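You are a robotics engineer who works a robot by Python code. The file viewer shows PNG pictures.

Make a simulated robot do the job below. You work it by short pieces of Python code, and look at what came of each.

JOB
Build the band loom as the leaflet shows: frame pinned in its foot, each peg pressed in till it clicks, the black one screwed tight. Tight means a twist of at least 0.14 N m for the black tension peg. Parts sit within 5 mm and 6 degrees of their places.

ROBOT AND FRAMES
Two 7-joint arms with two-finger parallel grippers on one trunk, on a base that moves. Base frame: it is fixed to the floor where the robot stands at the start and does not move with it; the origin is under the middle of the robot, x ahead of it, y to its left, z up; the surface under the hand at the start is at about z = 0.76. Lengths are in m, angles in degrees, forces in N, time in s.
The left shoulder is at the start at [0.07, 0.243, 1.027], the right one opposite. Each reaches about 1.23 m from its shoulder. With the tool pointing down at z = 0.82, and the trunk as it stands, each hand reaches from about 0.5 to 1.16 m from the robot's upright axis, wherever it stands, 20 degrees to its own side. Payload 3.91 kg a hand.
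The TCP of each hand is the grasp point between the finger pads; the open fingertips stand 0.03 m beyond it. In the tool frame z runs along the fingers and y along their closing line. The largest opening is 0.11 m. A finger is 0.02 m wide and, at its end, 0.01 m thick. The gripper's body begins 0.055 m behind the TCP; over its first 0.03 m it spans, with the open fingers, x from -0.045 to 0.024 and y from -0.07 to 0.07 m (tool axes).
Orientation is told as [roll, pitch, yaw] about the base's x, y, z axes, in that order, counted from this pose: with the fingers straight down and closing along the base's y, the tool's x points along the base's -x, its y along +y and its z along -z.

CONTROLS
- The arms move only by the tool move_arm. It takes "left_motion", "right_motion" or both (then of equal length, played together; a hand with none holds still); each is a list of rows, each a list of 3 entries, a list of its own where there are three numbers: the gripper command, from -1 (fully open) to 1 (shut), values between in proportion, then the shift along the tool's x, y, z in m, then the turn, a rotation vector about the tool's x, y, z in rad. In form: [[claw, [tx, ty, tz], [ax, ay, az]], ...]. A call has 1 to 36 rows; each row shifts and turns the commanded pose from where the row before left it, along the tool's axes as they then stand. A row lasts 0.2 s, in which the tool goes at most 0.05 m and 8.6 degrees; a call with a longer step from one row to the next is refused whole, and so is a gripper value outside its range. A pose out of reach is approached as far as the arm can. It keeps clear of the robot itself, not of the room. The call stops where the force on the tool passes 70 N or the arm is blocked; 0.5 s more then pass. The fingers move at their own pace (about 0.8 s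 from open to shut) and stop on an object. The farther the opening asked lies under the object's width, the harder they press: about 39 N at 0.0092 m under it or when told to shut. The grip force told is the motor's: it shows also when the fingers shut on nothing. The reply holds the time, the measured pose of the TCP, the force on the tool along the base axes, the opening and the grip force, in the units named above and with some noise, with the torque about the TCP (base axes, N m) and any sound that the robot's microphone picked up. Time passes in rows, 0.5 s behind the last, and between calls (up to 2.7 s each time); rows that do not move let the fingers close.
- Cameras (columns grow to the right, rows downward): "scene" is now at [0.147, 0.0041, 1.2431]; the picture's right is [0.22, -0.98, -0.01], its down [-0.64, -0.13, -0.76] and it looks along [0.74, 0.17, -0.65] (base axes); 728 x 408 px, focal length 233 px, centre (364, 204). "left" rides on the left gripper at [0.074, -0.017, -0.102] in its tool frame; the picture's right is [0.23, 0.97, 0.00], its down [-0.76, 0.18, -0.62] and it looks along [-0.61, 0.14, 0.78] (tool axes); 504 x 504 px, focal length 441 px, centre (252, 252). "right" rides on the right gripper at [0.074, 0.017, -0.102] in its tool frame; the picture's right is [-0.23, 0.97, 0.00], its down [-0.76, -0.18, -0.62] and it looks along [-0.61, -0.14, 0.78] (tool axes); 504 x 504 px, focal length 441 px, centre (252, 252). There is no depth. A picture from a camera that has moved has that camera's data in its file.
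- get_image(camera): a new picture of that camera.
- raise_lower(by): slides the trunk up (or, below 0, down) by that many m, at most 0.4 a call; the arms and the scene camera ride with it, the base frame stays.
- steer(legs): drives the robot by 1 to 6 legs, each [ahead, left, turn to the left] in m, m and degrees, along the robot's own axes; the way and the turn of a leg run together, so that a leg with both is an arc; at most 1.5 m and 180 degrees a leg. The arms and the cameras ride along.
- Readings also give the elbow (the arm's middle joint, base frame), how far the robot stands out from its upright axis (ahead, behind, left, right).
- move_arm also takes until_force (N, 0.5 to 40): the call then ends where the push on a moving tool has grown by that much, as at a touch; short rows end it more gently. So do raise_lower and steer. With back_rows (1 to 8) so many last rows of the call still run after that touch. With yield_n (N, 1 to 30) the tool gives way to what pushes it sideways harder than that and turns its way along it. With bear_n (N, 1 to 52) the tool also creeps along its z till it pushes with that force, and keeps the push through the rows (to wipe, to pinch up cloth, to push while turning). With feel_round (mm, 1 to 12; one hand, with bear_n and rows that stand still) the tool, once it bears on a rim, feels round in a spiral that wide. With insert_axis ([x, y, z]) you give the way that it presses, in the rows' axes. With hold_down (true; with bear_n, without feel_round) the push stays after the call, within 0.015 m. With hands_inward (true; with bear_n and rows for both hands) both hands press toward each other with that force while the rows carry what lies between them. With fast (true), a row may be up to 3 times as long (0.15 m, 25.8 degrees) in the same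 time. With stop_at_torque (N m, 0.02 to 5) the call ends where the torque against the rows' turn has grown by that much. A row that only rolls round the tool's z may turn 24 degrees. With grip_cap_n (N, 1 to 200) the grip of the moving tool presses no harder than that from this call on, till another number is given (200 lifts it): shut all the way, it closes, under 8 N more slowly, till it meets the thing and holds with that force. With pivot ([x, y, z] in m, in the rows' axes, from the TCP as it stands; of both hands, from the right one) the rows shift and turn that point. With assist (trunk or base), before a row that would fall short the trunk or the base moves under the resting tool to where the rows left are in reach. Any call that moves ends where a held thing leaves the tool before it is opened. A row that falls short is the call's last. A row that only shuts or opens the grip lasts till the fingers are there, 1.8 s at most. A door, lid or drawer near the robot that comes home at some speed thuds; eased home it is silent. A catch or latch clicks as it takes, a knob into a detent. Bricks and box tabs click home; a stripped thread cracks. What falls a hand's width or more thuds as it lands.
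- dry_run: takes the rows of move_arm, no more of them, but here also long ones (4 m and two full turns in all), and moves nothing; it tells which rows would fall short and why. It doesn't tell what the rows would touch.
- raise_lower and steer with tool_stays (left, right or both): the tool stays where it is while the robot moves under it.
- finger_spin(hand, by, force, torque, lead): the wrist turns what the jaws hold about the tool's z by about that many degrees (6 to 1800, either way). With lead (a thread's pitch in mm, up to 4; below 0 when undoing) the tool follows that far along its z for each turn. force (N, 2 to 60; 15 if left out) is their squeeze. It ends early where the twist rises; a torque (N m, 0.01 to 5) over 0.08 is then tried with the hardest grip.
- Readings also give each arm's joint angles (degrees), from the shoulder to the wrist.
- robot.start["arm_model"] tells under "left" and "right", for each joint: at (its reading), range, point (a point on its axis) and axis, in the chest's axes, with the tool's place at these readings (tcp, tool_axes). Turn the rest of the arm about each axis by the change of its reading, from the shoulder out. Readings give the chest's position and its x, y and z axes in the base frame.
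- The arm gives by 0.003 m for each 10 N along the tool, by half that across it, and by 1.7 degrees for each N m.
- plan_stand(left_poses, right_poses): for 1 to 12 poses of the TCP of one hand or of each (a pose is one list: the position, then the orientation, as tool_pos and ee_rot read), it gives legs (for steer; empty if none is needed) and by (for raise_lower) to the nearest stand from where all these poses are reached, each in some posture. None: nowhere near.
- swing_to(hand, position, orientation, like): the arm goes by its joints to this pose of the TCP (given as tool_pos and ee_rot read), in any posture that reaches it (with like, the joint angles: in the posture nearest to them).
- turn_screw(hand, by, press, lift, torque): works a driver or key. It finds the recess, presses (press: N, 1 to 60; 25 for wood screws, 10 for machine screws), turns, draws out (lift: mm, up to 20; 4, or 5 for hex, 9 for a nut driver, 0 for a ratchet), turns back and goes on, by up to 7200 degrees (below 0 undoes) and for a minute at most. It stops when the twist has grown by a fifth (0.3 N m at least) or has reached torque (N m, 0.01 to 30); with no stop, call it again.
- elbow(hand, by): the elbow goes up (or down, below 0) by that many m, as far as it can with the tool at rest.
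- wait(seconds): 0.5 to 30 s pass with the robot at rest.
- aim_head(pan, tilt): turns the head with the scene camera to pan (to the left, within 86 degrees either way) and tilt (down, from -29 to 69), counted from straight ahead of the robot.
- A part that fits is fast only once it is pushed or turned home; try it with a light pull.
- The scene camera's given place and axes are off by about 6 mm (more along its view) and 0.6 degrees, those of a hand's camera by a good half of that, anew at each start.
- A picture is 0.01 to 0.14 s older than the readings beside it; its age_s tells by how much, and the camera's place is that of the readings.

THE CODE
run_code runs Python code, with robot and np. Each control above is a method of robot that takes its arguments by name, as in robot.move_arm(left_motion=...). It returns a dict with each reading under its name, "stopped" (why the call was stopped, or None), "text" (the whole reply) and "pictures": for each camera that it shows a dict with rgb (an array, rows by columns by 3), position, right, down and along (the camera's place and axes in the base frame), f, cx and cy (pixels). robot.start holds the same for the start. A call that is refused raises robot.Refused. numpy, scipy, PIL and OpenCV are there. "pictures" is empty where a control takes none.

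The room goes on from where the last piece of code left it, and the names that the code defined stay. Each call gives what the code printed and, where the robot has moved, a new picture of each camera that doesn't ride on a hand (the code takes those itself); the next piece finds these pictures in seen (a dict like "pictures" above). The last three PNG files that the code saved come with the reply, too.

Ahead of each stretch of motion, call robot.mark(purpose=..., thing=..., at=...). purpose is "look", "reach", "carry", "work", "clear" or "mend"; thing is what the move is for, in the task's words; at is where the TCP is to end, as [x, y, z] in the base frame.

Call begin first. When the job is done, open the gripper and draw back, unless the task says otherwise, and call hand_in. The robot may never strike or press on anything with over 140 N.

Request:
begin()

```text
The code runs in /workdir/runs/start0.
time: 0.0
left_tool_pos: [0.6132, 0.4356, 1.0542]
left_ee_rot: [0.1, 0.1, 0.0]
left_force: [0.9, -0.3, 0.3]
left_wrist_torque: [-0.01, 0.02, -0.02]
left_gripper_width: 0.1099
left_finger_force: 0.1
left_joint angles: [83.0, 72.3, -56.3, 116.4, 100.9, -114.3, 45.9]
left_elbow: [0.2637, 0.7509, 1.0243]
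right_tool_pos: [0.6262, -0.1434, 1.113]
right_ee_rot: [0.0, 0.0, 0.0]
right_force: [-0.6, -0.1, 1.0]
right_wrist_torque: [0.0, 0.01, 0.0]
right_gripper_width: 0.1102
right_finger_force: 0.1
right_joint angles: [95.9, 39.7, -63.6, 114.8, -72.6, 115.5, -100.1]
right_elbow: [0.5051, -0.5626, 1.0876]
trunk travel left (down, up): [-0.472, 0.468]
robot x, y, heading: [-0.002, -0.0007, 0.1]
stands out: [0.68, 0.27, 0.827, 0.668]
chest position: [0.0089, -0.0121, 1.0286]
chest axes: [[1.0, 0.0001, -0.008], [0.0, 0.9999, 0.0122], [0.008, -0.0122, 0.9999]]
head pan, tilt: [12.5, 40.4]
at 0 s; pictures: scene
```

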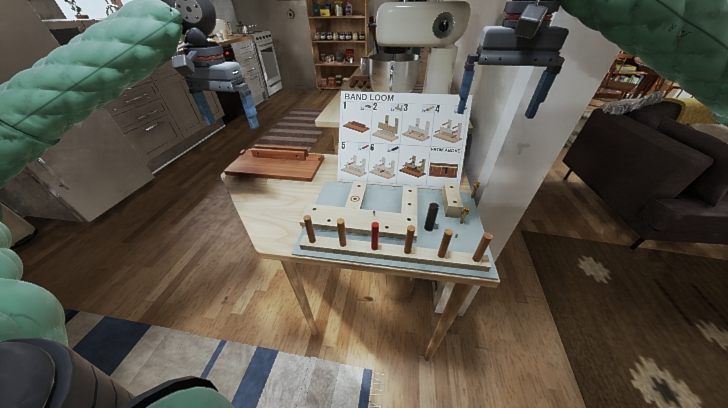

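```python
from PIL import Image
import json
print(robot.start.keys())
print(robot.start['arm_model'])
def save(p,name,scale=1,crop=None):
    im=Image.fromarray(p['rgb'])
    if crop: im=im.crop(crop)
    if scale!=1: im=im.resize((int(im.width*scale),int(im.height*scale)),Image.LANCZOS)
    im.save(name)
P={}
for c in ['scene','left','right']:
    r=robot.get_image(camera=c)
    P[c]=r['pictures'][c]
    print({k:v for k,v in P[c].items() if k!='rgb'})
save(P['scene'],'s.png',4,(210,80,520,300))
save(P['left'],'l.png',2)
save(P['right'],'r.png',2)
```

```text
dict_keys(['stopped', 'text', 'time', 'left_tool_pos', 'left_ee_rot', 'left_force', 'left_wrist_torque', 'left_gripper_width', 'left_finger_force', 'left_joint angles', 'left_elbow', 'right_tool_pos', 'right_ee_rot', 'right_force', 'right_wrist_torque', 'right_gripper_width', 'right_finger_force', 'right_joint angles', 'right_elbow', 'trunk travel left (down, up)', 'robot x, y, heading', 'stands out', 'chest position', 'chest axes', 'head pan, tilt', 'pictures', 'arm_model'])
{'left': {'at': [83.04, 72.35, -56.34, 116.45, 100.85, -114.29, 45.91], 'range': [[-66.0, 170.0], [-23.0, 147.0], [-147.0, 147.0], [2.0, 144.0], [-164.0, 164.0], [-115.0, 115.0], [-172.0, 172.0]], 'point': [[0.0618, 0.1684, -0.0028], [0.0618, 0.255, -0.0039], [0.1107, 0.4095, -0.0113], [0.2564, 0.7609, -0.0115], [0.3807, 0.6854, 0.0643], [0.5937, 0.4664, 0.2122], [0.5946, 0.4652, 0.1573]], 'axis': [[-0.0001, -0.9999, 0.0122], [0.1132, 0.0121, 0.9935], [-0.3014, -0.9524, 0.046], [0.4305, -0.179, -0.8847], [-0.6275, 0.6452, -0.4359], [-0.7183, -0.6958, 0.0041], [-0.0159, 0.0222, 0.9996]], 'slides': [False, False, False, False, False, False, False], 'tcp': [0.5967, 0.4622, 0.0223], 'tool_axes': [[-0.9999, -0.0002, -0.0159], [0.0001, 0.9998, -0.0222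], [0.0159, -0.0222, -0.9996]]}, 'right': {'at': [95.87, 39.72, -63.65, 114.76, -72.58, 115.5, -100.1], 'range': [[-66.0, 170.0], [-23.0, 147.0], [-147.0, 147.0], [2.0, 144.0], [-164.0, 164.0], [-115.0, 115.0], [-172.0, 172.0]], 'point': [[0.0618, -0.1433, 0.001], [0.0618, -0.2299, 0.0021], [0.1858, -0.3335, 0.0171], [0.4945, -0.5492, 0.0705], [0.5527, -0.4163, 0.1471], [0.6044, -0.1113, 0.2868], [0.6053, -0.1126, 0.2318]], 'axis': [[-0.0001, -0.9999, 0.0122], [0.1102, -0.0122, -0.9938], [0.7644, -0.638, 0.0926], [-0.3807, -0.3309, 0.8635], [0.1523, 0.8986, 0.4115], [-0.9842, 0.1759, -0.0198], [0.0158, -0.024, -0.9996]], 'slides': [False, False, False, False, False, False, False], 'tcp': [0.6074, -0.1159, 0.0969], 'tool_axes': [[-0.9999, 0.0007, -0.0158], [0.001, 0.9997, -0.024], [0.0158, -0.024, -0.9996]]}}
{'position': array([0.147 , 0.0041, 1.2431]), 'right': array([ 0.2162, -0.9762, -0.0137]), 'down': array([-0.6388, -0.1309, -0.7582]), 'along': array([ 0.7384,  0.1727, -0.6519]), 'f': 233.1, 'cx': 364.0, 'cy': 204.0, 'age_s': 0.024}
{'position': array([0.5409, 0.4192, 1.1554]), 'right': array([-0.2281,  0.9736,  0.0015]), 'down': array([0.7614, 0.1774, 0.6235]), 'along': array([ 0.6068,  0.1433, -0.7818]), 'f': 440.9, 'cx': 252.0, 'cy': 252.0, 'age_s': 0.045}
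{'position': array([ 0.5517, -0.127 ,  1.215 ]), 'right': array([0.2289, 0.9735, 0.0011]), 'down': array([ 0.7611, -0.1797,  0.6233]), 'along': array([ 0.6069, -0.1419, -0.782 ]), 'f': 440.9, 'cx': 252.0, 'cy': 252.0, 'age_s': 0.039}
at 0 s; pictures: s.png, l.png, r.png
```

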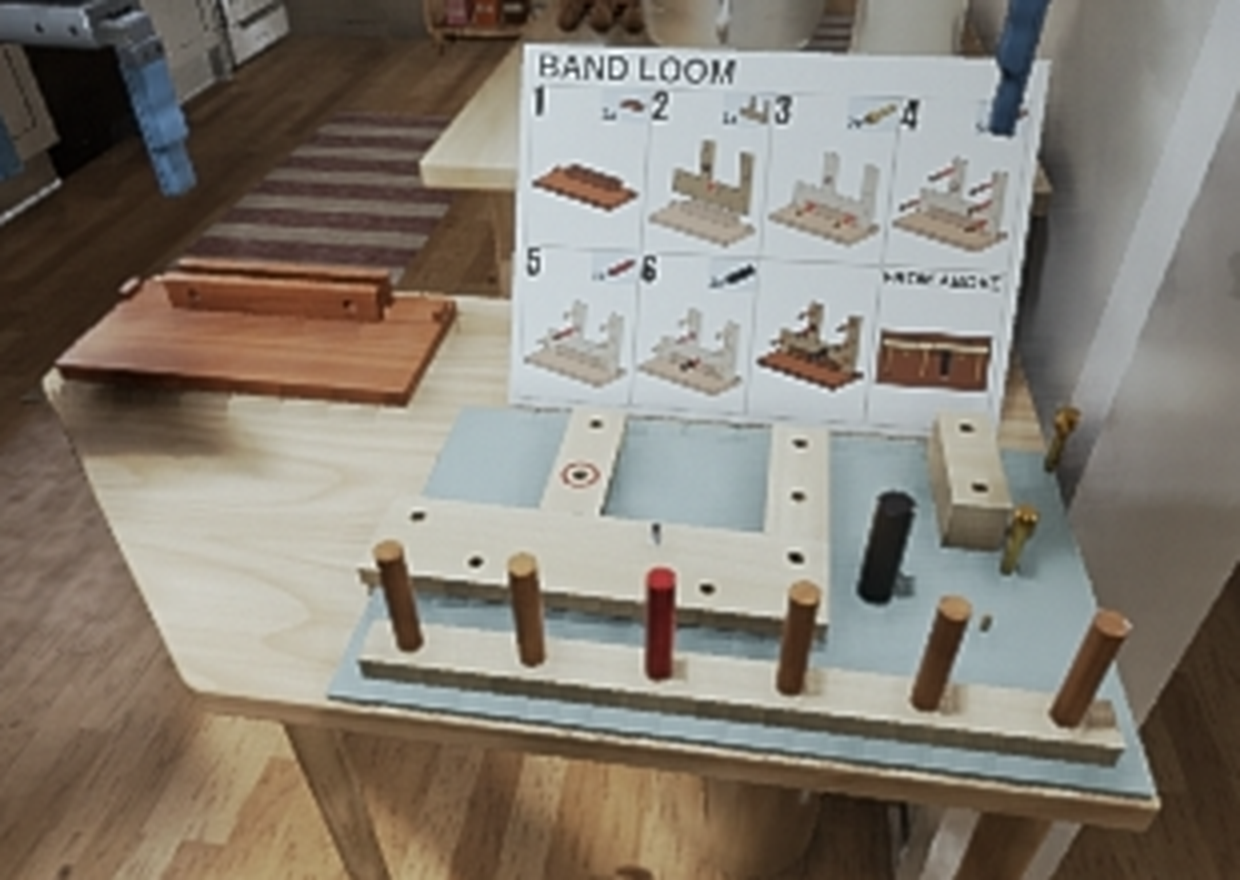

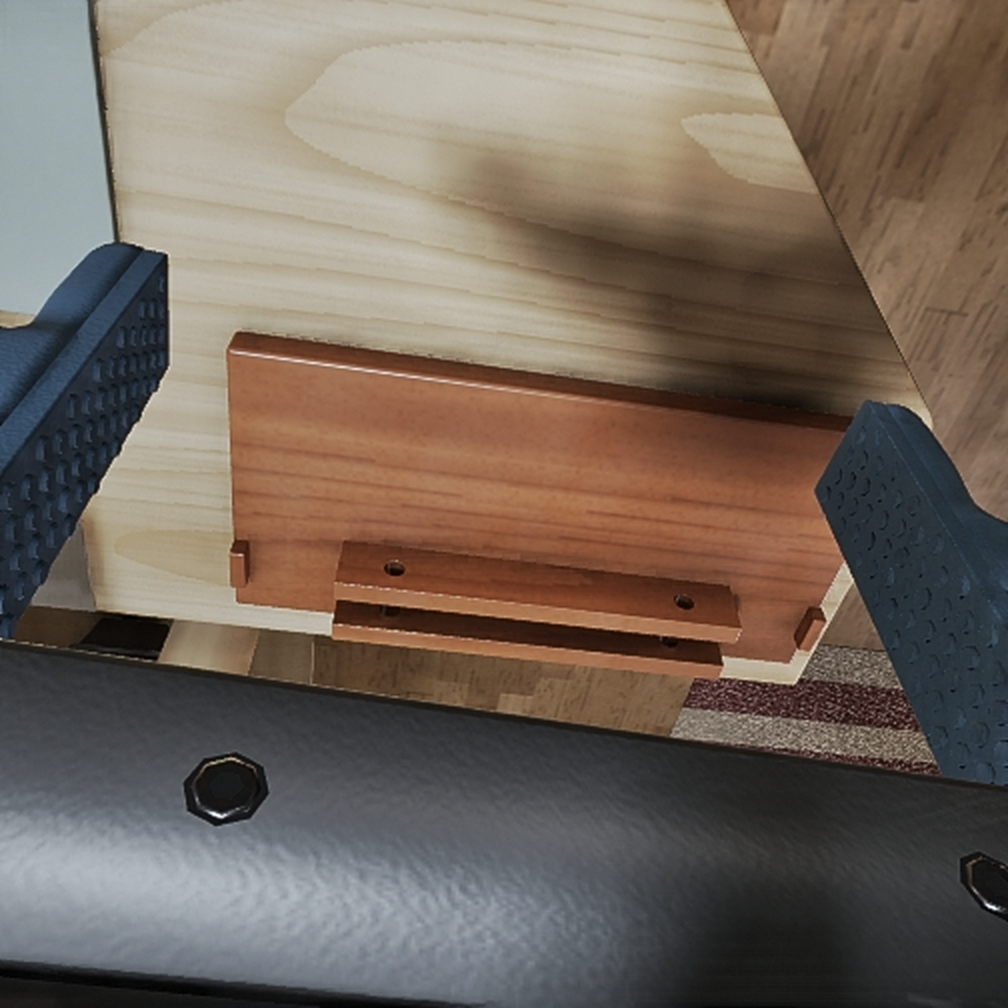

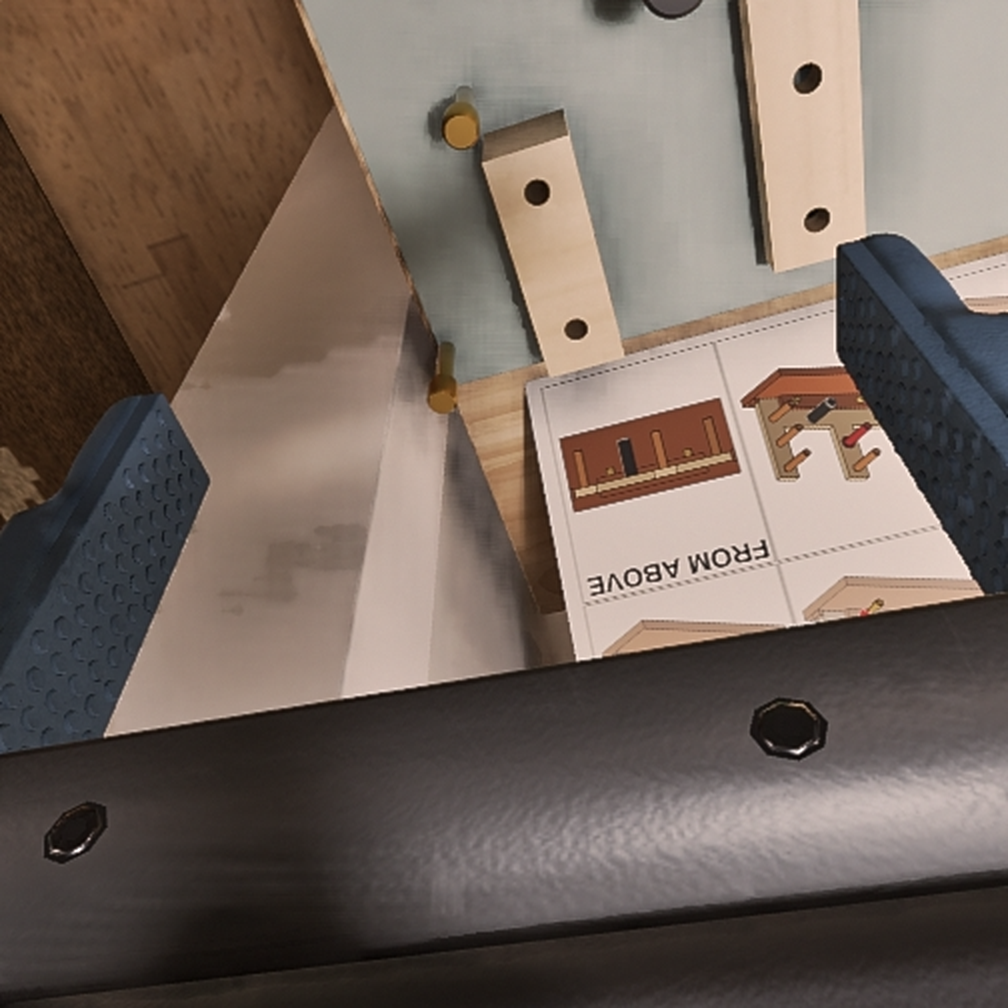

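```python
def avg(c,n=6):
    ps=[robot.get_image(camera=c)['pictures'][c] for _ in range(n)]
    p=dict(ps[-1]); p['rgb']=np.mean([q['rgb'].astype(float) for q in ps],0).round().astype(np.uint8)
    return p
S0=avg('scene',10); R0=avg('right',4); L0=avg('left',4)
save(S0,'s.png',9,(335,85,480,195))
save(S0,'s2.png',6,(285,175,510,295))
Image.fromarray(R0['rgb']).crop((250,130,504,340)).rotate(180).resize((254*5,210*5),Image.LANCZOS).save('r.png')
```

```text
at 0 s; pictures: s.png, s2.png, r.png
```

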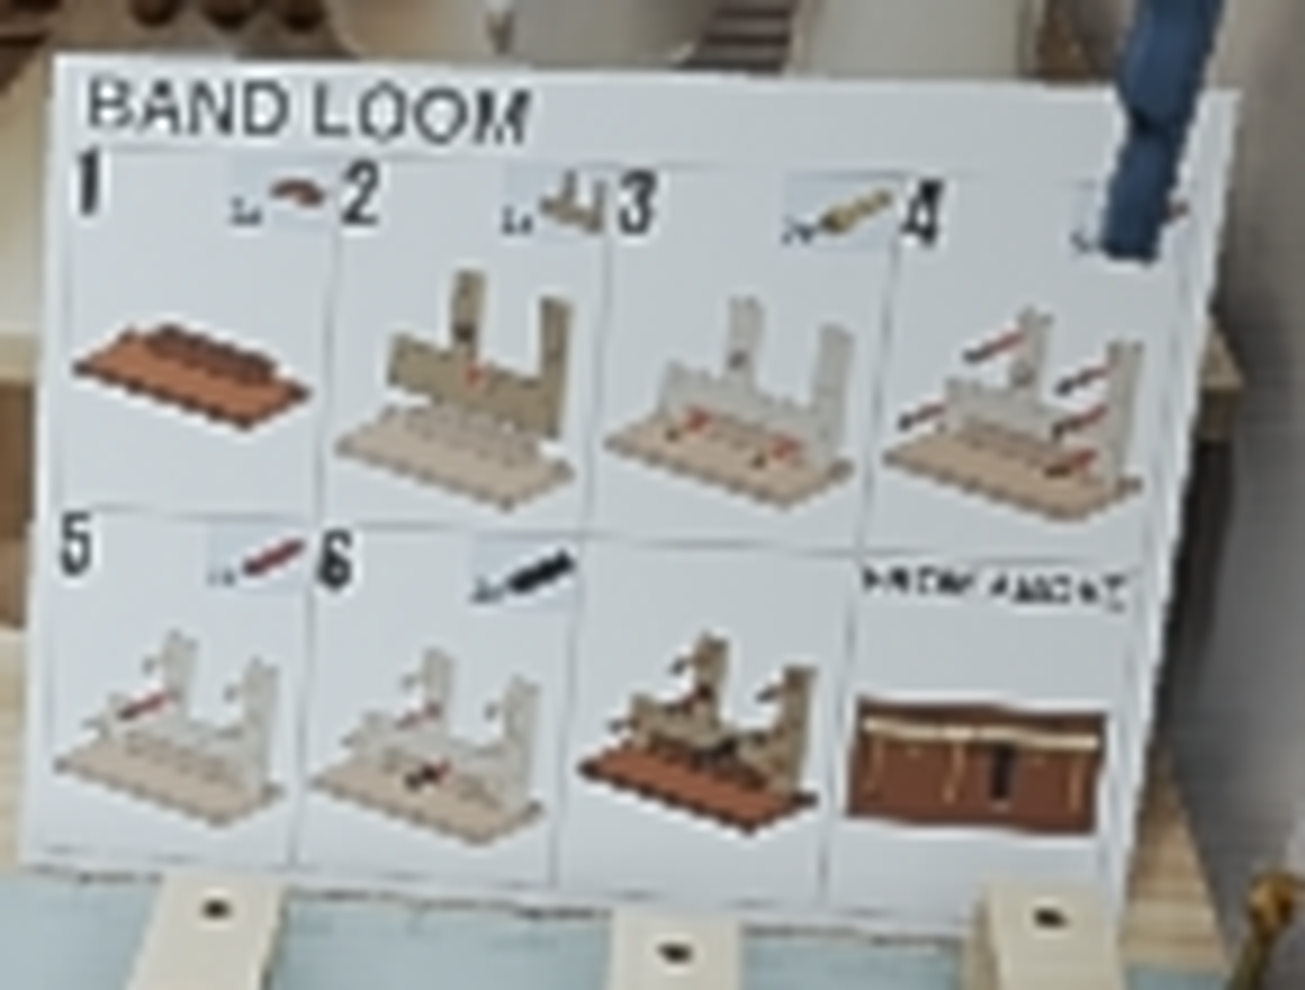

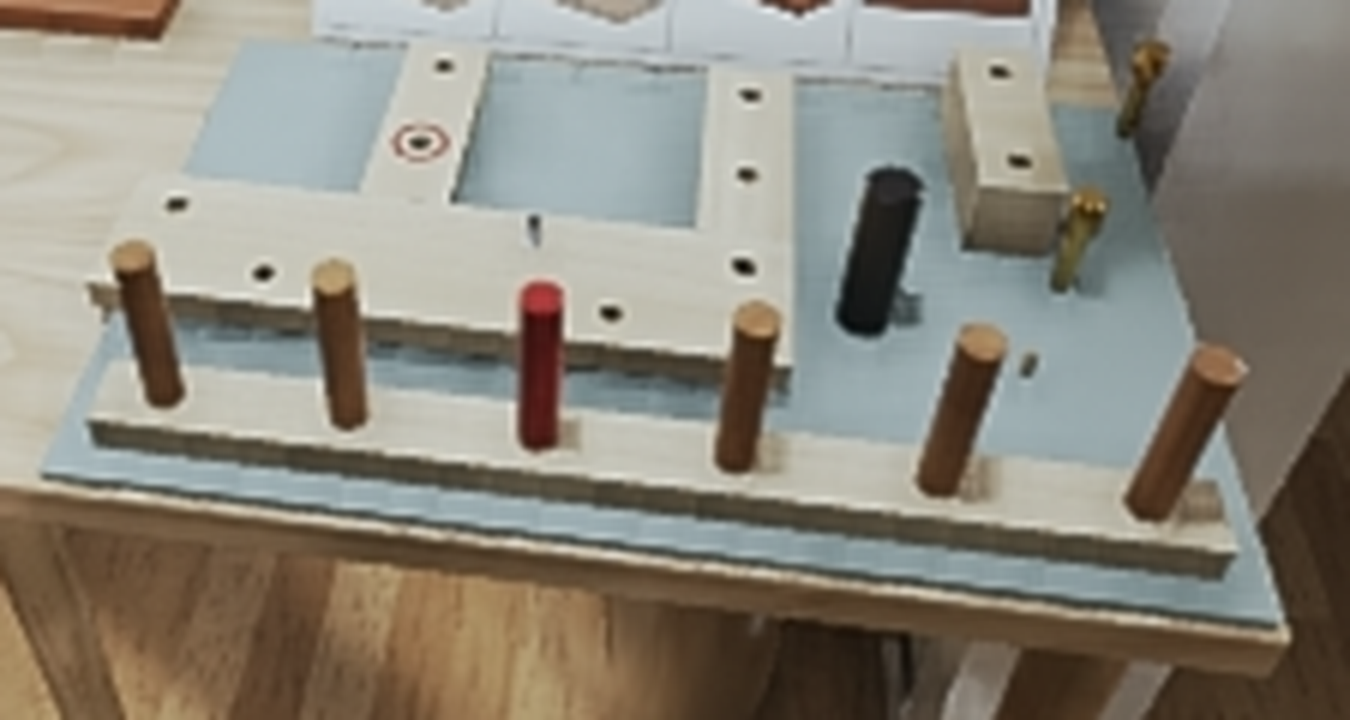

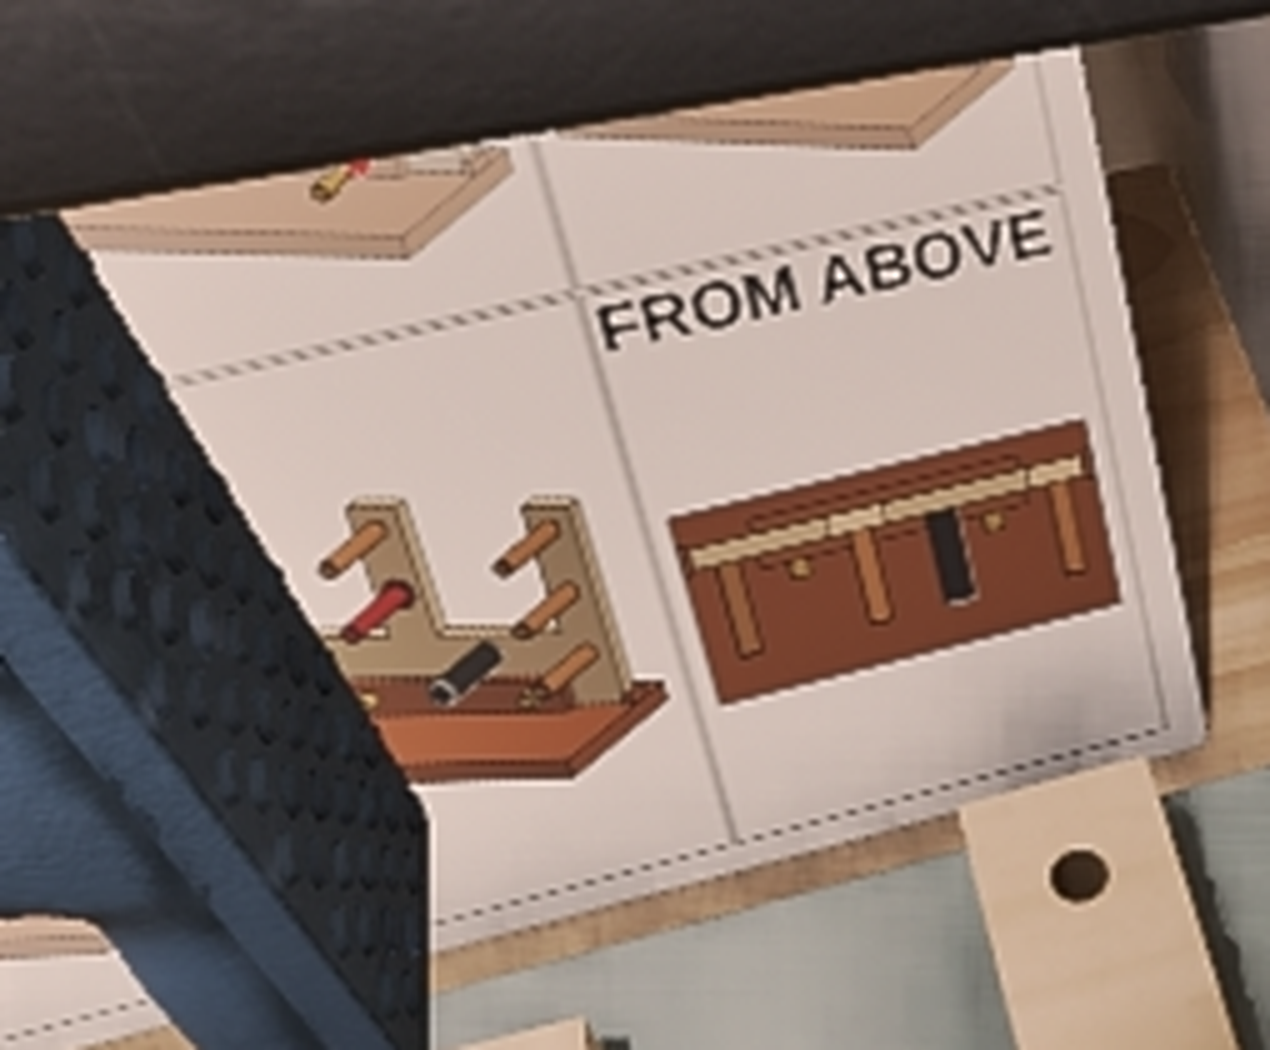

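```python
from scipy.spatial.transform import Rotation as Rot
np.set_printoptions(precision=4,suppress=True)
def ray(p,u,v):
    d=np.array(p['along'])+np.array(p['right'])*(u-p['cx'])/p['f']+np.array(p['down'])*(v-p['cy'])/p['f']
    return np.array(p['position']),d/np.linalg.norm(d)
def onz(p,u,v,z):
    o,d=ray(p,u,v); return o+d*(z-o[2])/d[2]
def onplane(p,u,v,q,n):
    o,d=ray(p,u,v); return o+d*np.dot(np.array(q)-o,n)/np.dot(d,n)
def proj(p,X):
    d=np.array(X)-np.array(p['position']); z=d@np.array(p['along'])
    return np.array([p['cx']+p['f']*(d@np.array(p['right']))/z,p['cy']+p['f']*(d@np.array(p['down']))/z]).T
def tri(*obs):
    A=np.zeros((3,3));b=np.zeros(3);rs=[]
    for p,u,v in obs:
        o,d=ray(p,u,v);M=np.eye(3)-np.outer(d,d);A+=M;b+=M@o;rs.append((M,o))
    X=np.linalg.solve(A,b)
    return X,[round(float(np.linalg.norm(M@(X-o))),4) for M,o in rs]
s2=lambda x,y:(S0,285+x/6,175+y/6)
s1=lambda x,y:(S0,210+x/4,80+y/4)
r1=lambda x,y:(R0,x/2,y/2)
l1=lambda x,y:(L0,x/2,y/2)
print('pin1 head',tri(s2(1090,203),r1(461,131)))
print('pin1 foot',tri(s2(1062,288),r1(465,92)))
print('pin2 head',tri(s2(1152,52),r1(442,400)))
print('pin2 foot',tri(s2(1125,135),r1(447,348)))
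print('block hole near',tri(s2(1019,161),r1(537,192)))
print('block hole far',tri(s2(1000,72),r1(575,329)))
print('frame hole top right',tri(s2(750,95),r1(817,219)))
print('frame hole mid right',tri(s2(748,174),r1(807,78)))
print('foot hole R',tri(s1(348,305),l1(394,568)))
print('foot hole L',tri(s1(194,295),l1(684,602)))
print('foot corner near right top',tri(s1(408,393),l1(229,351)))
for n,(x,y) in dict(h1=(177,204),pinL=(263,272),pinR=(610,313),h2=(743,266),h3=(748,174),h4=(750,95),red=(420,142),h5=(444,66),stud=(535,243)).items():
    print(n,onz(*s2(x,y),0.785))
for n,(x,y) in dict(a=(50,380),b=(185,685),c=(1155,800),d=(500,298),e=(1020,350)).items():
    print(n,onz(*s1(x,y),0.76))
```

```text
pin1 head (array([ 0.6557, -0.1635,  0.8242]), [0.0061, 0.0061])
pin1 foot (array([ 0.6523, -0.1632,  0.7741]), [0.0055, 0.0055])
pin2 head (array([ 0.7827, -0.2072,  0.8233]), [0.0066, 0.0066])
pin2 foot (array([ 0.7809, -0.2076,  0.7708]), [0.0057, 0.0057])
block hole near (array([ 0.6921, -0.138 ,  0.8136]), [0.0061, 0.0061])
block hole far (array([ 0.7648, -0.1338,  0.812 ]), [0.0059, 0.0059])
frame hole top right (array([ 0.7437, -0.0097,  0.7934]), [0.0052, 0.0052])
frame hole mid right (array([ 0.6768, -0.0135,  0.7958]), [0.0055, 0.0055])
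foot hole R (array([0.8738, 0.4361, 0.7998]), [0.0003, 0.0003])
foot hole L (array([0.8687, 0.6017, 0.7948]), [0.0013, 0.0013])
foot corner near right top (array([0.773 , 0.3378, 0.7776]), [0.0005, 0.0005])
h1 [0.6144 0.2638 0.785 ]
pinL [0.5778 0.2066 0.785 ]
pinR [0.5846 0.0448 0.785 ]
h2 [ 0.6269 -0.0113  0.785 ]
h3 [ 0.6934 -0.0089  0.785 ]
h4 [ 0.7589 -0.0053  0.785 ]
red [0.685  0.1583 0.785 ]
h5 [0.7519 0.1615 0.785 ]
stud [0.6226 0.0862 0.785 ]
a [0.7509 0.6915 0.76  ]
b [0.4546 0.3652 0.76  ]
c [ 0.4959 -0.2272  0.76  ]
d [0.9836 0.322  0.76  ]
e [ 0.9823 -0.2018  0.76  ]
at 0 s; pictures: none, as the robot has not moved
```

```python
save(S0,'s.png',4,(390,0,680,380))
Image.fromarray(R0['rgb']).crop((130,0,350,220)).resize((1100,1100),Image.LANCZOS).save('r.png')
save(S0,'s2.png',2)
```

```text
at 0 s; pictures: s.png, r.png, s2.png
```

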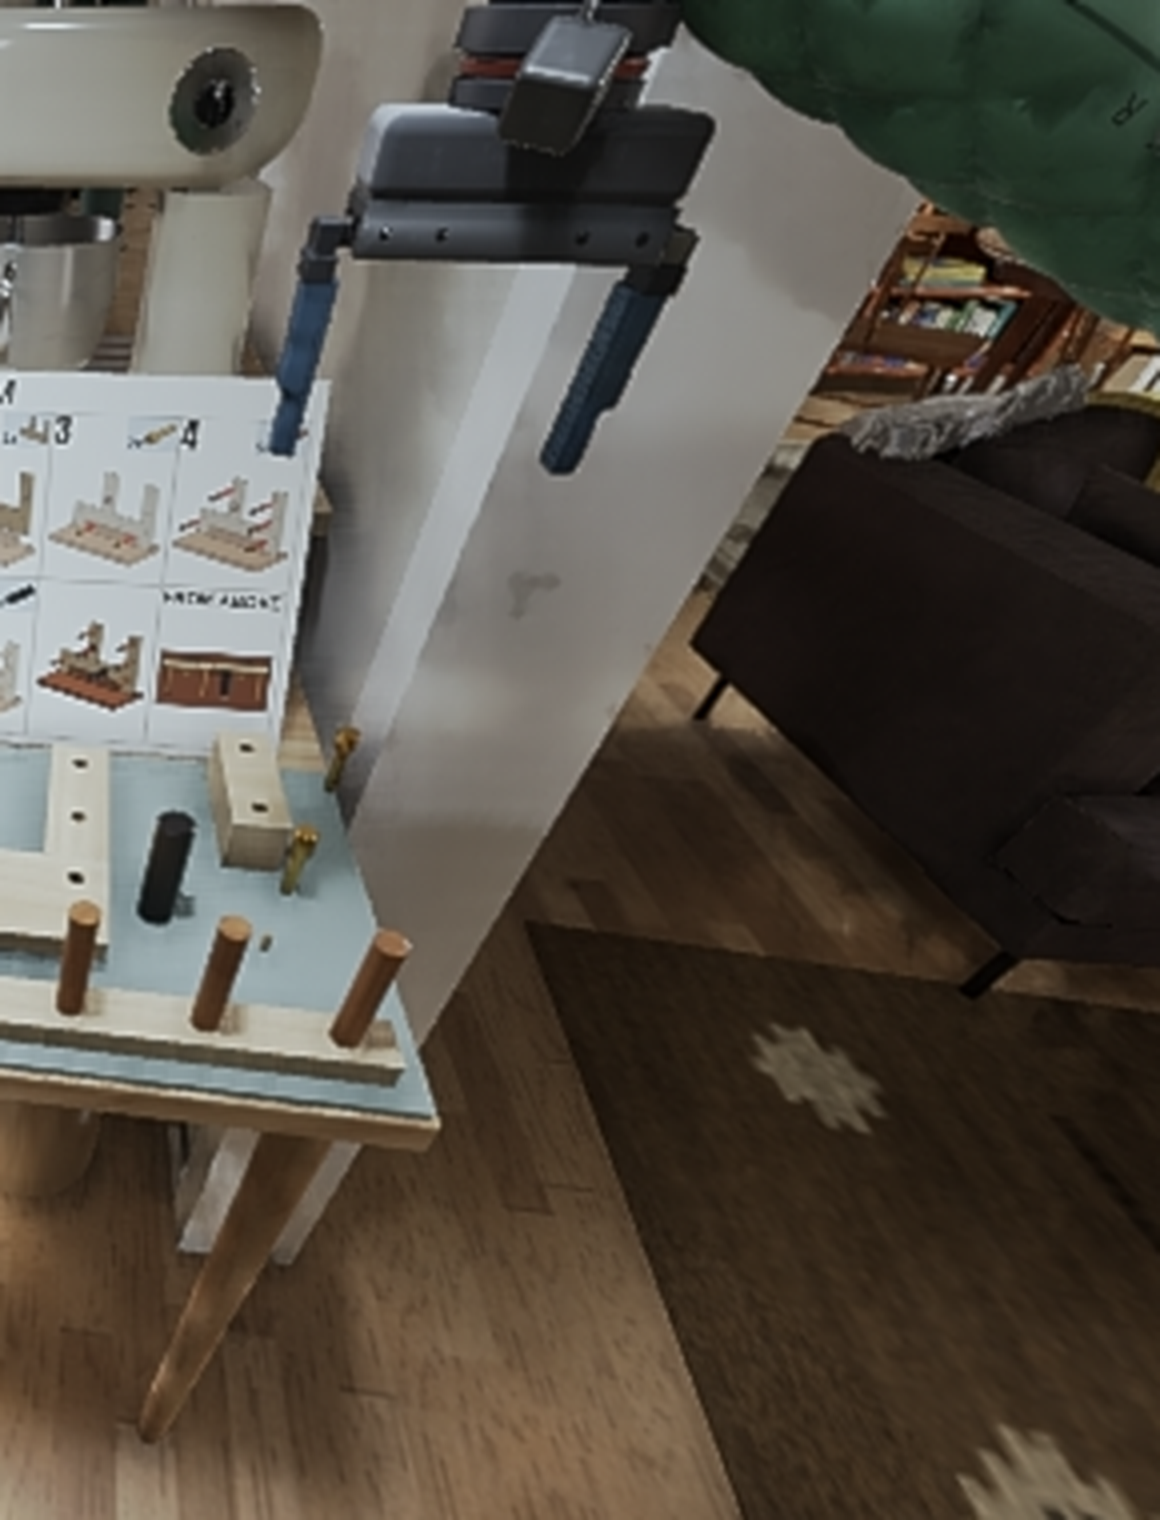

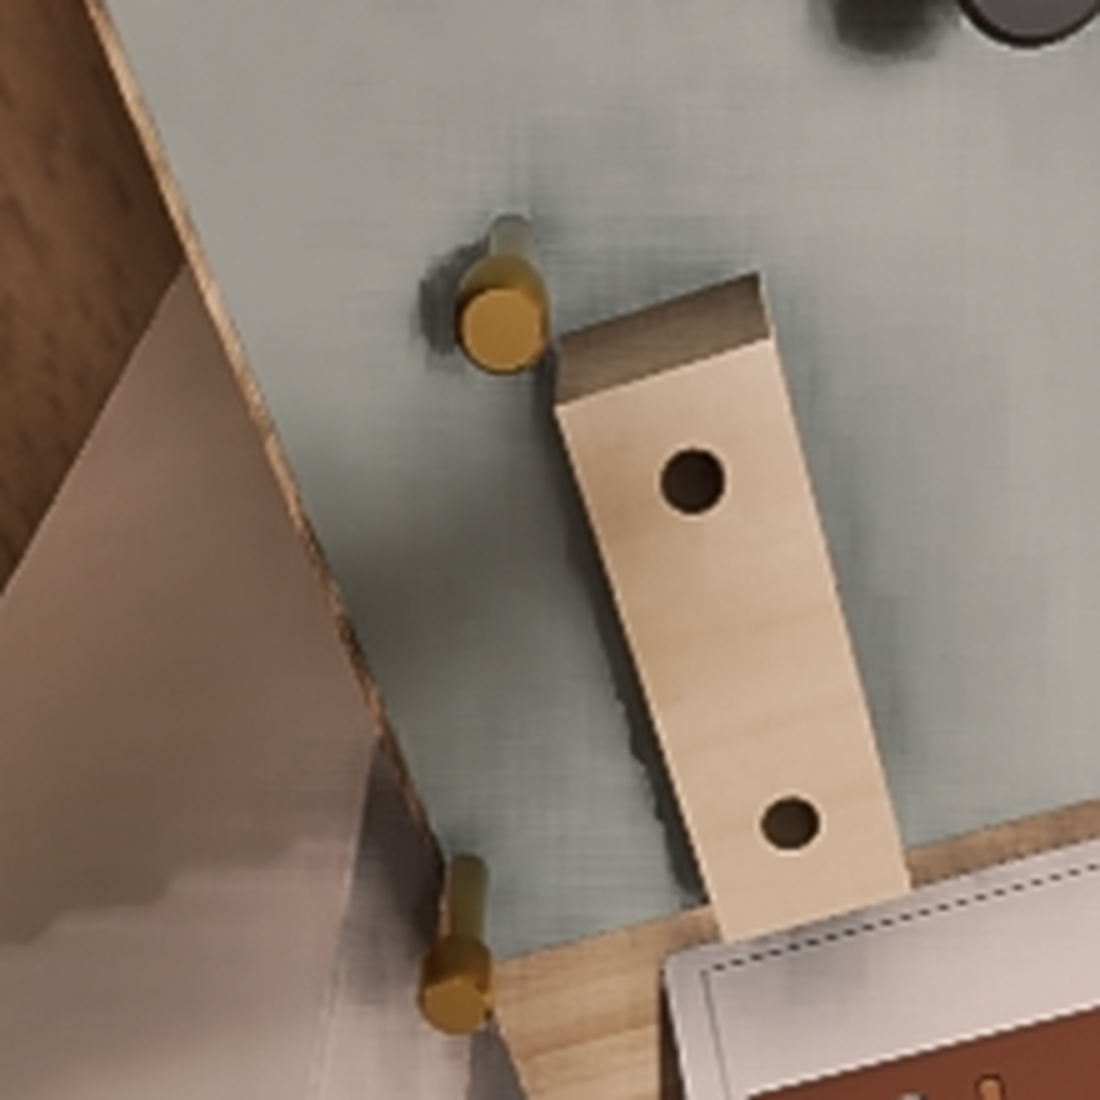

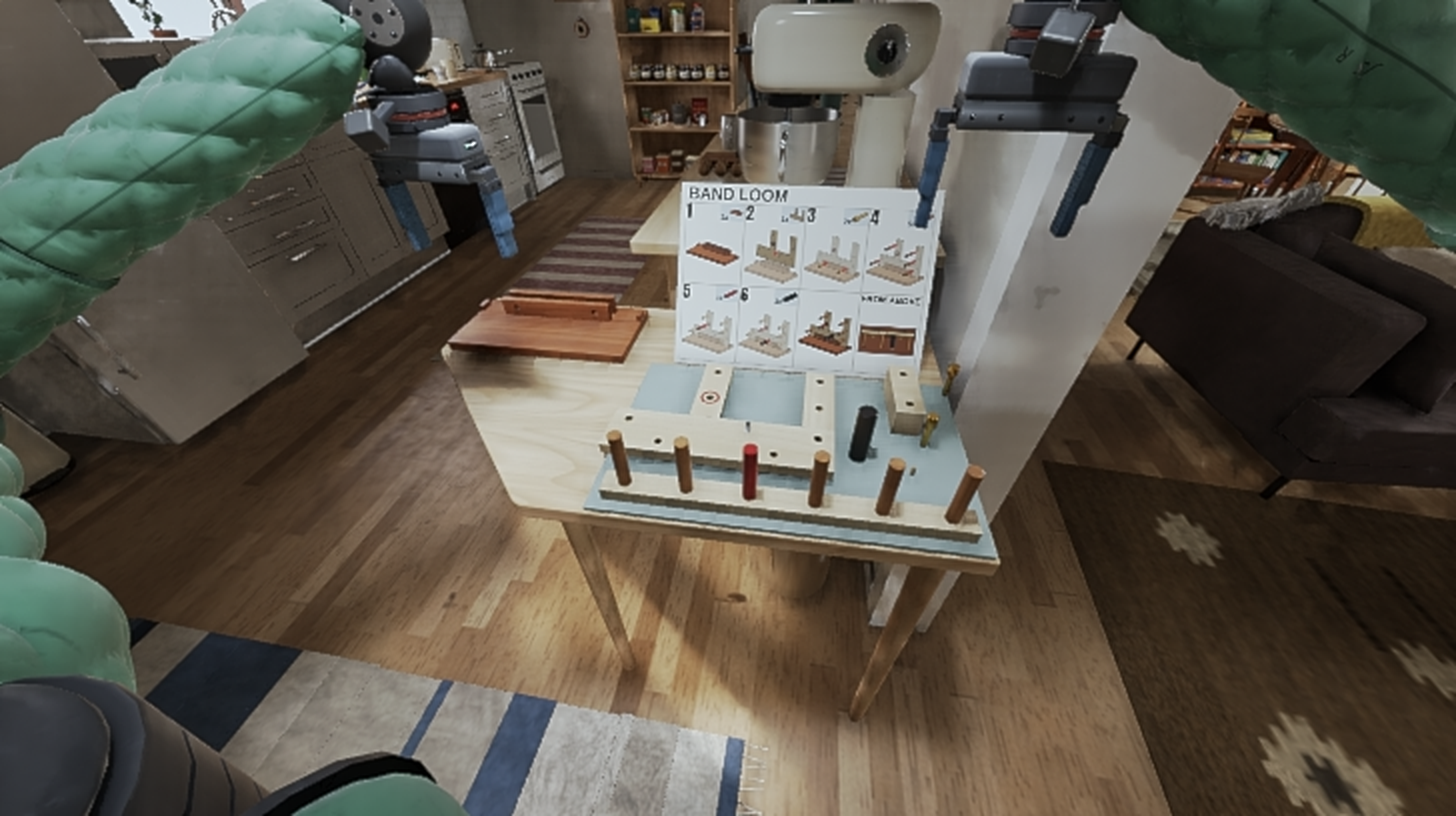

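```python
s3=lambda x,y:(S0,390+x/4,y/4)
print('wall floor',onz(*s3(180,1250),0),onz(*s3(290,1262),0),onz(*s3(168,1130),0))
# vertical edges by two views
def vedge(*obs):
    A=[];b=[]
    for p,u,v in obs:
        o,d=ray(p,u,v); n=np.array([-d[1],d[0]]);n/=np.linalg.norm(n);A.append(n);b.append(n@o[:2])
    return np.linalg.lstsq(np.array(A),np.array(b),rcond=None)[0]
print('wall left edge',vedge(s3(515,268),r1(345,695)))
print('wall right edge',vedge(s3(820,370),r1(160,395)))
print('leaflet',tri(s1(995,437),r1(527,381)), onz(*s1(508,405),0.76), onz(*s1(995,437),0.76))
for n,(x,y) in enumerate([(165,400),(348,421),(539,441),(737,464),(940,488),(1149,511)]):
    print(n,onz(*s2(x,y),0.785))
for n,(x,y) in enumerate([(132,253),(335,274),(541,296),(757,318),(982,341),(1219,364)]):
    print(n,onz(*s2(x,y),0.86))
for n,(x,y,z) in dict(fr=(229,351,.776),br=(237,601,.776),bl=(790,661,.776),ribfr=(336,582,.81),ribfl=(741,627,.81),ribfr2=(335,601,.81),ribbr=(332,624,.81),ribbr2=(332,639,.81),ribbot=(342,541,.776),ribbotl=(731,586,.776),stopR=(238,570,.79),stopL=(813,633,.79),tabl=(800,683,.76),tabr=(97,610,.76),tabd=(930,420,.76),tabd2=(725,0,.76)).items():
    print(n,onz(*l1(x,y),z))
print(robot.start['text'])
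```

```text
wall floor [ 0.7715 -0.2245  0.    ] [ 0.7856 -0.3643  0.    ] [ 0.9469 -0.2089  0.    ]
wall left edge [ 0.535  -0.1188]
wall right edge [ 0.7264 -0.333 ]
leaflet (array([ 0.8103, -0.1674,  0.775 ]), [0.0062, 0.0062]) [0.7972 0.2544 0.76  ] [ 0.834 -0.167  0.76 ]
0 [0.4958 0.2222 0.785 ]
1 [0.5009 0.1428 0.785 ]
2 [0.507  0.0629 0.785 ]
3 [ 0.5119 -0.0174  0.785 ]
4 [ 0.5166 -0.0967  0.785 ]
5 [ 0.5221 -0.1756  0.785 ]
0 [0.5069 0.228  0.86  ]
1 [0.5119 0.1456 0.86  ]
2 [0.5164 0.0651 0.86  ]
3 [ 0.5215 -0.0159  0.86  ]
4 [ 0.5266 -0.0971  0.86  ]
5 [ 0.5324 -0.1794  0.86  ]
fr [0.7735 0.3378 0.776 ]
br [0.9447 0.349  0.776 ]
bl [0.9192 0.6969 0.776 ]
ribfr [0.8819 0.4066 0.81  ]
ribfl [0.865  0.6329 0.81  ]
ribfr2 [0.8964 0.4077 0.81  ]
ribbr [0.9149 0.4081 0.81  ]
ribbr2 [0.9272 0.4094 0.81  ]
ribbot [0.8825 0.4051 0.776 ]
ribbotl [0.8655 0.6344 0.776 ]
stopR [0.9048 0.3511 0.79  ]
stopL [0.8789 0.6895 0.79  ]
tabl [0.9545 0.7249 0.76  ]
tabr [0.99   0.2601 0.76  ]
tabd [0.7404 0.6999 0.76  ]
tabd2 [0.5807 0.5186 0.76  ]
time: 0.0
left_tool_pos: [0.6132, 0.4356, 1.0542]
left_ee_rot: [0.1, 0.1, 0.0]
left_force: [0.9, -0.3, 0.3]
left_wrist_torque: [-0.01, 0.02, -0.02]
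left_gripper_width: 0.1099
left_finger_force: 0.1
left_joint angles: [83.0, 72.3, -56.3, 116.4, 100.9, -114.3, 45.9]
left_elbow: [0.2637, 0.7509, 1.0243]
right_tool_pos: [0.6262, -0.1434, 1.113]
right_ee_rot: [0.0, 0.0, 0.0]
right_force: [-0.6, -0.1, 1.0]
right_wrist_torque: [0.0, 0.01, 0.0]
right_gripper_width: 0.1102
right_finger_force: 0.1
right_joint angles: [95.9, 39.7, -63.6, 114.8, -72.6, 115.5, -100.1]
right_elbow: [0.5051, -0.5626, 1.0876]
trunk travel left (down, up): [-0.472, 0.468]
robot x, y, heading: [-0.002, -0.0007, 0.1]
stands out: [0.68, 0.27, 0.827, 0.668]
chest position: [0.0089, -0.0121, 1.0286]
chest axes: [[1.0, 0.0001, -0.008], [0.0, 0.9999, 0.0122], [0.008, -0.0122, 0.9999]]
head pan, tilt: [12.5, 40.4]
at 0 s; pictures: none, as the robot has not moved
```

```python
from scipy.optimize import least_squares
AM=robot.start['arm_model']
R_DOWN=np.diag([-1.,1,-1])
def rpy2R(rpy): return Rot.from_euler('xyz',rpy,degrees=True).as_matrix()@R_DOWN
def R2rpy(R): return Rot.from_matrix(R@R_DOWN.T).as_euler('xyz',degrees=True)
def fk(hand,q,cp,cR):
    m=AM[hand]; R=np.eye(3); t=np.zeros(3); pts=[]
    for i in range(7):
        a=np.array(m['axis'][i]);a=a/np.linalg.norm(a); p=np.array(m['point'][i])
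        pts.append(R@p+t)
        Ri=Rot.from_rotvec(a*np.radians(q[i]-m['at'][i])).as_matrix()
        t=t+R@(p-Ri@p); R=R@Ri
    T=Rot.from_matrix(np.array(m['tool_axes']).T).as_matrix()
    return cp+cR@(R@np.array(m['tcp'])+t), cR@R@T, [cp+cR@p for p in pts]
st=robot.start
cp0=np.array(st['chest position']); cR0=np.array(st['chest axes']).T
for h in ['left','right']:
    p,R,pts=fk(h,st[h+'_joint angles'],cp0,cR0); print(h,p,R2rpy(R),pts[3],pts[5])
def ik(hand,p,R,q0,cp,cR,w=0.002,wc=0.0):
    rg=np.array(AM[hand]['range']); q0=np.clip(np.array(q0,float),rg[:,0]+.5,rg[:,1]-.5)
    mid=rg.mean(1); half=(rg[:,1]-rg[:,0])/2
    def f(q):
        pp,RR,_=fk(hand,q,cp,cR)
        return np.r_[(pp-p)*10,Rot.from_matrix(RR@R.T).as_rotvec()*2,w*np.radians(q-q0)*10,wc*((q-mid)/half)**3]
    s=least_squares(f,q0,bounds=(rg[:,0],rg[:,1]),max_nfev=60)
    return s.x,np.linalg.norm(s.fun[:3])/10,np.degrees(np.linalg.norm(s.fun[3:6])/2)
def frame_zx(z,x):
    z=np.array(z,float);z/=np.linalg.norm(z);x=np.array(x,float);x-=z*(x@z);x/=np.linalg.norm(x)
    return np.c_[x,np.cross(z,x),z]
Rz=lambda d:Rot.from_euler('z',d,degrees=True).as_matrix()
Ry=lambda d:Rot.from_euler('y',d,degrees=True).as_matrix()
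Rx=lambda d:Rot.from_euler('x',d,degrees=True).as_matrix()
def simpath(hand,poses,q0,cp,cR,n=6):
    p0,R0_,_=fk(hand,q0,cp,cR); q=np.array(q0,float)
    for name,p,R in poses:
        rv=Rot.from_matrix(R@R0_.T).as_rotvec(); worst=(0,0)
        for k in range(1,n+1):
            q,e,a=ik(hand,p0+(np.array(p)-p0)*k/n,Rot.from_rotvec(rv*k/n).as_matrix()@R0_,q,cp,cR,wc=0.01)
            worst=max(worst,(round(e,4),round(a,1)))
        print(f'{name:10s}',q.round(0),'err',worst,'elbow',fk(hand,q,cp,cR)[2][3].round(2))
        p0,R0_=np.array(p),R
    return q
Rdn180=frame_zx([0,0,-1],[1,0,0]); Rfw=frame_zx([1,0,0],[0,0,1])
for dy,dz in [(0.2,0.15),(0.25,0.25)]:
    print('---',dy,dz)
    cp=cp0+[0,dy,dz]
    simpath('right',[('mid',[0.65,0.1,1.1],Rz(-90)@R_DOWN),('frame',[0.68,0.16,0.81],Rz(4)@Rdn180),('up',[0.7,0.3,1.0],Rz(4)@Ry(-45)@Rdn180),('slot',[0.88,0.54,0.89],Rz(4)@Rfw),('lowL',[0.8,0.65,0.836],Rz(4)@Rfw),('lowR',[0.8,0.37,0.836],Rz(4)@Rfw),('peg0',[0.5,0.22,0.87],Rz(4)@Rdn180),('peg5',[0.52,-0.18,0.87],Rz(4)@Rdn180),('top',[0.8,0.54,0.97],Rz(4)@Rfw)],st['right_joint angles'],cp,cR0)
    simpath('left',[('hold',[0.9,0.54,0.96],Rz(4)@R_DOWN),('hold2',[0.91,0.375,0.96],Rz(4)@R_DOWN)],st['left_joint angles'],cp,cR0)
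```

```text
left [0.6061 0.4496 1.0517] [-0.6367 -0.4031 -0.0268] [0.2656 0.7487 1.0242] [0.6047 0.4517 1.2417]
right [ 0.6167 -0.1289  1.1198] [-0.6581 -0.5405  0.0065] [ 0.504  -0.5619  1.0887] [ 0.6149 -0.1267  1.3098]
--- 0.2 0.15
mid        [104.  42. -93. 117. -78.  91. -15.] err (0, 0) elbow [ 0.49 -0.37  1.28]
frame      [  86.   33. -105.  109.  -99.   75.   74.] err (0, 0) elbow [ 0.54 -0.3   1.13]
up         [  98.   21. -103.  118. -134.   83.  101.] err (0, 0) elbow [ 0.59 -0.2   1.24]
slot       [  97.  -19. -136.   71. -164.   77.  133.] err (0, 0) elbow [0.57 0.16 1.21]
lowL       [  88.  -23. -126.   68. -164.   79.  122.] err (np.float64(0.0191), np.float64(8.3)) elbow [0.56 0.2  1.14]
lowR       [ 103.  -13. -147.   96. -164.   89.  150.] err (np.float64(0.0065), np.float64(3.3)) elbow [0.59 0.1  1.27]
peg0       [ 102.   24. -117.  129.  -95.   66.  100.] err (0, 0) elbow [ 0.57 -0.23  1.26]
peg5       [  99.   77. -116.  133. -100.   76.   52.] err (0, 0) elbow [ 0.22 -0.56  1.19]
top        [ 102.  -15. -126.   86. -164.   87.  128.] err (0, 0) elbow [0.58 0.12 1.26]
hold       [ 82.  45. -81.  82.  84. -93.  40.] err (0, 0) elbow [0.47 0.8  1.13]
hold2      [ 87.  34. -88.  80.  87. -90.  51.] err (0, 0) elbow [0.54 0.71 1.15]
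--- 0.25 0.25
mid        [ 94.  47. -93. 120. -88.  88. -18.] err (0, 0) elbow [ 0.46 -0.36  1.3 ]
frame      [  73.   37. -100.  106. -109.   75.   69.] err (0, 0) elbow [ 0.5  -0.29  1.14]
up         [  84.   27. -100.  120. -147.   84.   96.] err (0, 0) elbow [ 0.57 -0.2   1.22]
slot       [  92.  -21. -147.   70. -164.   78.  143.] err (np.float64(0.0001), np.float64(0.1)) elbow [0.57 0.22 1.27]
lowL       [  83.  -23. -135.   66. -164.   79.  130.] err (np.float64(0.0182), np.float64(9.2)) elbow [0.55 0.24 1.19]
lowR       [  94.   -9. -147.   91. -164.   91.  148.] err (np.float64(0.0095), np.float64(9.5)) elbow [0.6  0.12 1.28]
peg0       [  97.   26. -126.  128. -106.   60.  100.] err (np.float64(0.0027), np.float64(2.6)) elbow [ 0.57 -0.2   1.32]
peg5       [  92.   79. -121.  127. -108.   67.   48.] err (0, 0) elbow [ 0.21 -0.52  1.26]
top        [ 100.  -17. -138.   86. -164.   88.  139.] err (0, 0) elbow [0.58 0.19 1.34]
hold       [ 76.  41. -81.  81.  80. -88.  43.] err (0, 0) elbow [0.49 0.82 1.18]
hold2      [ 79.  29. -87.  78.  81. -86.  53.] err (0, 0) elbow [0.55 0.72 1.19]
at 0 s; pictures: none, as the robot has not moved
```

```python
from scipy.spatial.transform import Slerp
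LAST={'r':robot.start}
def state():
    r=robot.get_image(camera='scene'); return r
def pose(hand,r=None,n=1):
    rs=[r] if r is not None else [state() for _ in range(n)]
    p=np.mean([x[hand+'_tool_pos'] for x in rs],0)
    R=Rot.from_matrix([rpy2R(x[hand+'_ee_rot']) for x in rs]).mean().as_matrix()
    return p,R
def claw(w): return float(np.clip(1-2*w/0.11,-1,1))
def poses2rows(p0,R0_,ps):
    rows=[]
    for p,R,g in ps:
        rows.append([float(g),[float(v) for v in R0_.T@(p-p0)],[float(v) for v in Rot.from_matrix(R0_.T@R).as_rotvec()]])
        p0,R0_=p,R
    return rows
def path(p0,R0_,g0,wps,ds=0.04,da=7.5,smooth=2,ease=True):
    # wps: (p,R,g[,slow]) ; returns list of (p,R,g), corners rounded
    P_=[np.array(p0,float)];Q=[R0_];G=[g0];T=[0.]
    for w in wps:
        p,R,g=w[:3]; sl=w[3] if len(w)>3 else 1
        p=np.array(p,float)
        t=max(np.linalg.norm(p-P_[-1])/ds,np.degrees(Rot.from_matrix(R@Q[-1].T).magnitude())/da,1e-3)*sl
        P_.append(p);Q.append(R);G.append(g);T.append(T[-1]+t)
    T=np.array(T);P_=np.array(P_);sl=Slerp(T,Rot.from_matrix(Q))
    w=smooth/2. if ease else 0
    n=max(1,int(np.ceil(T[-1]+2*w)))
    out=[]
    for k in range(1,n+1):
        t=-w+(T[-1]+2*w)*k/n
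        ts=np.clip(t+np.linspace(-w,w,9),0,T[-1])
        p=np.mean([[np.interp(s,T,P_[:,i]) for i in range(3)] for s in ts],0)
        out.append((p,sl(ts).mean().as_matrix(),float(np.interp(np.clip(t+w,0,T[-1]),T,G))))
    return out
def dry(hand,wps,off=(0,0,0)):
    p0,R0_=pose(hand)
    rows=poses2rows(p0,R0_,[(np.array(p)-np.array(off),R,-1) for p,R in wps])
    try:
        r=robot.dry_run(**{hand+'_motion':rows}); return r
    except robot.Refused as e: return {'text':'refused '+str(e)}
r=state(); print(r.keys()); print(r['text'])
W=[([0.65,0.1,1.1],Rz(-90)@R_DOWN),([0.68,0.16,0.81],Rz(4)@Rdn180),([0.7,0.3,1.0],Rz(4)@Ry(-45)@Rdn180),([0.88,0.54,0.89],Rz(4)@Rfw),([0.8,0.65,0.836],Rz(4)@Rfw),([0.8,0.37,0.836],Rz(4)@Rfw)]
for off in [(0,0.25,0),(0,0.3,0.15),(0,0.4,0.15)]:
    r=dry('right',W,off); print(off,r)
```

```text
dict_keys(['stopped', 'text', 'taken', 'pictures'])
taken
Traceback (most recent call last):
  File "code7", line 45, in <module>
    r=dry('right',W,off); print(off,r)
  File "code7", line 37, in dry
    p0,R0_=pose(hand)
           ~~~~^^^^^^
  File "code7", line 8, in pose
    p=np.mean([x[hand+'_tool_pos'] for x in rs],0)
               ~^^^^^^^^^^^^^^^^^^
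KeyError: 'right_tool_pos'
at 0 s; pictures: none, as the robot has not moved
```

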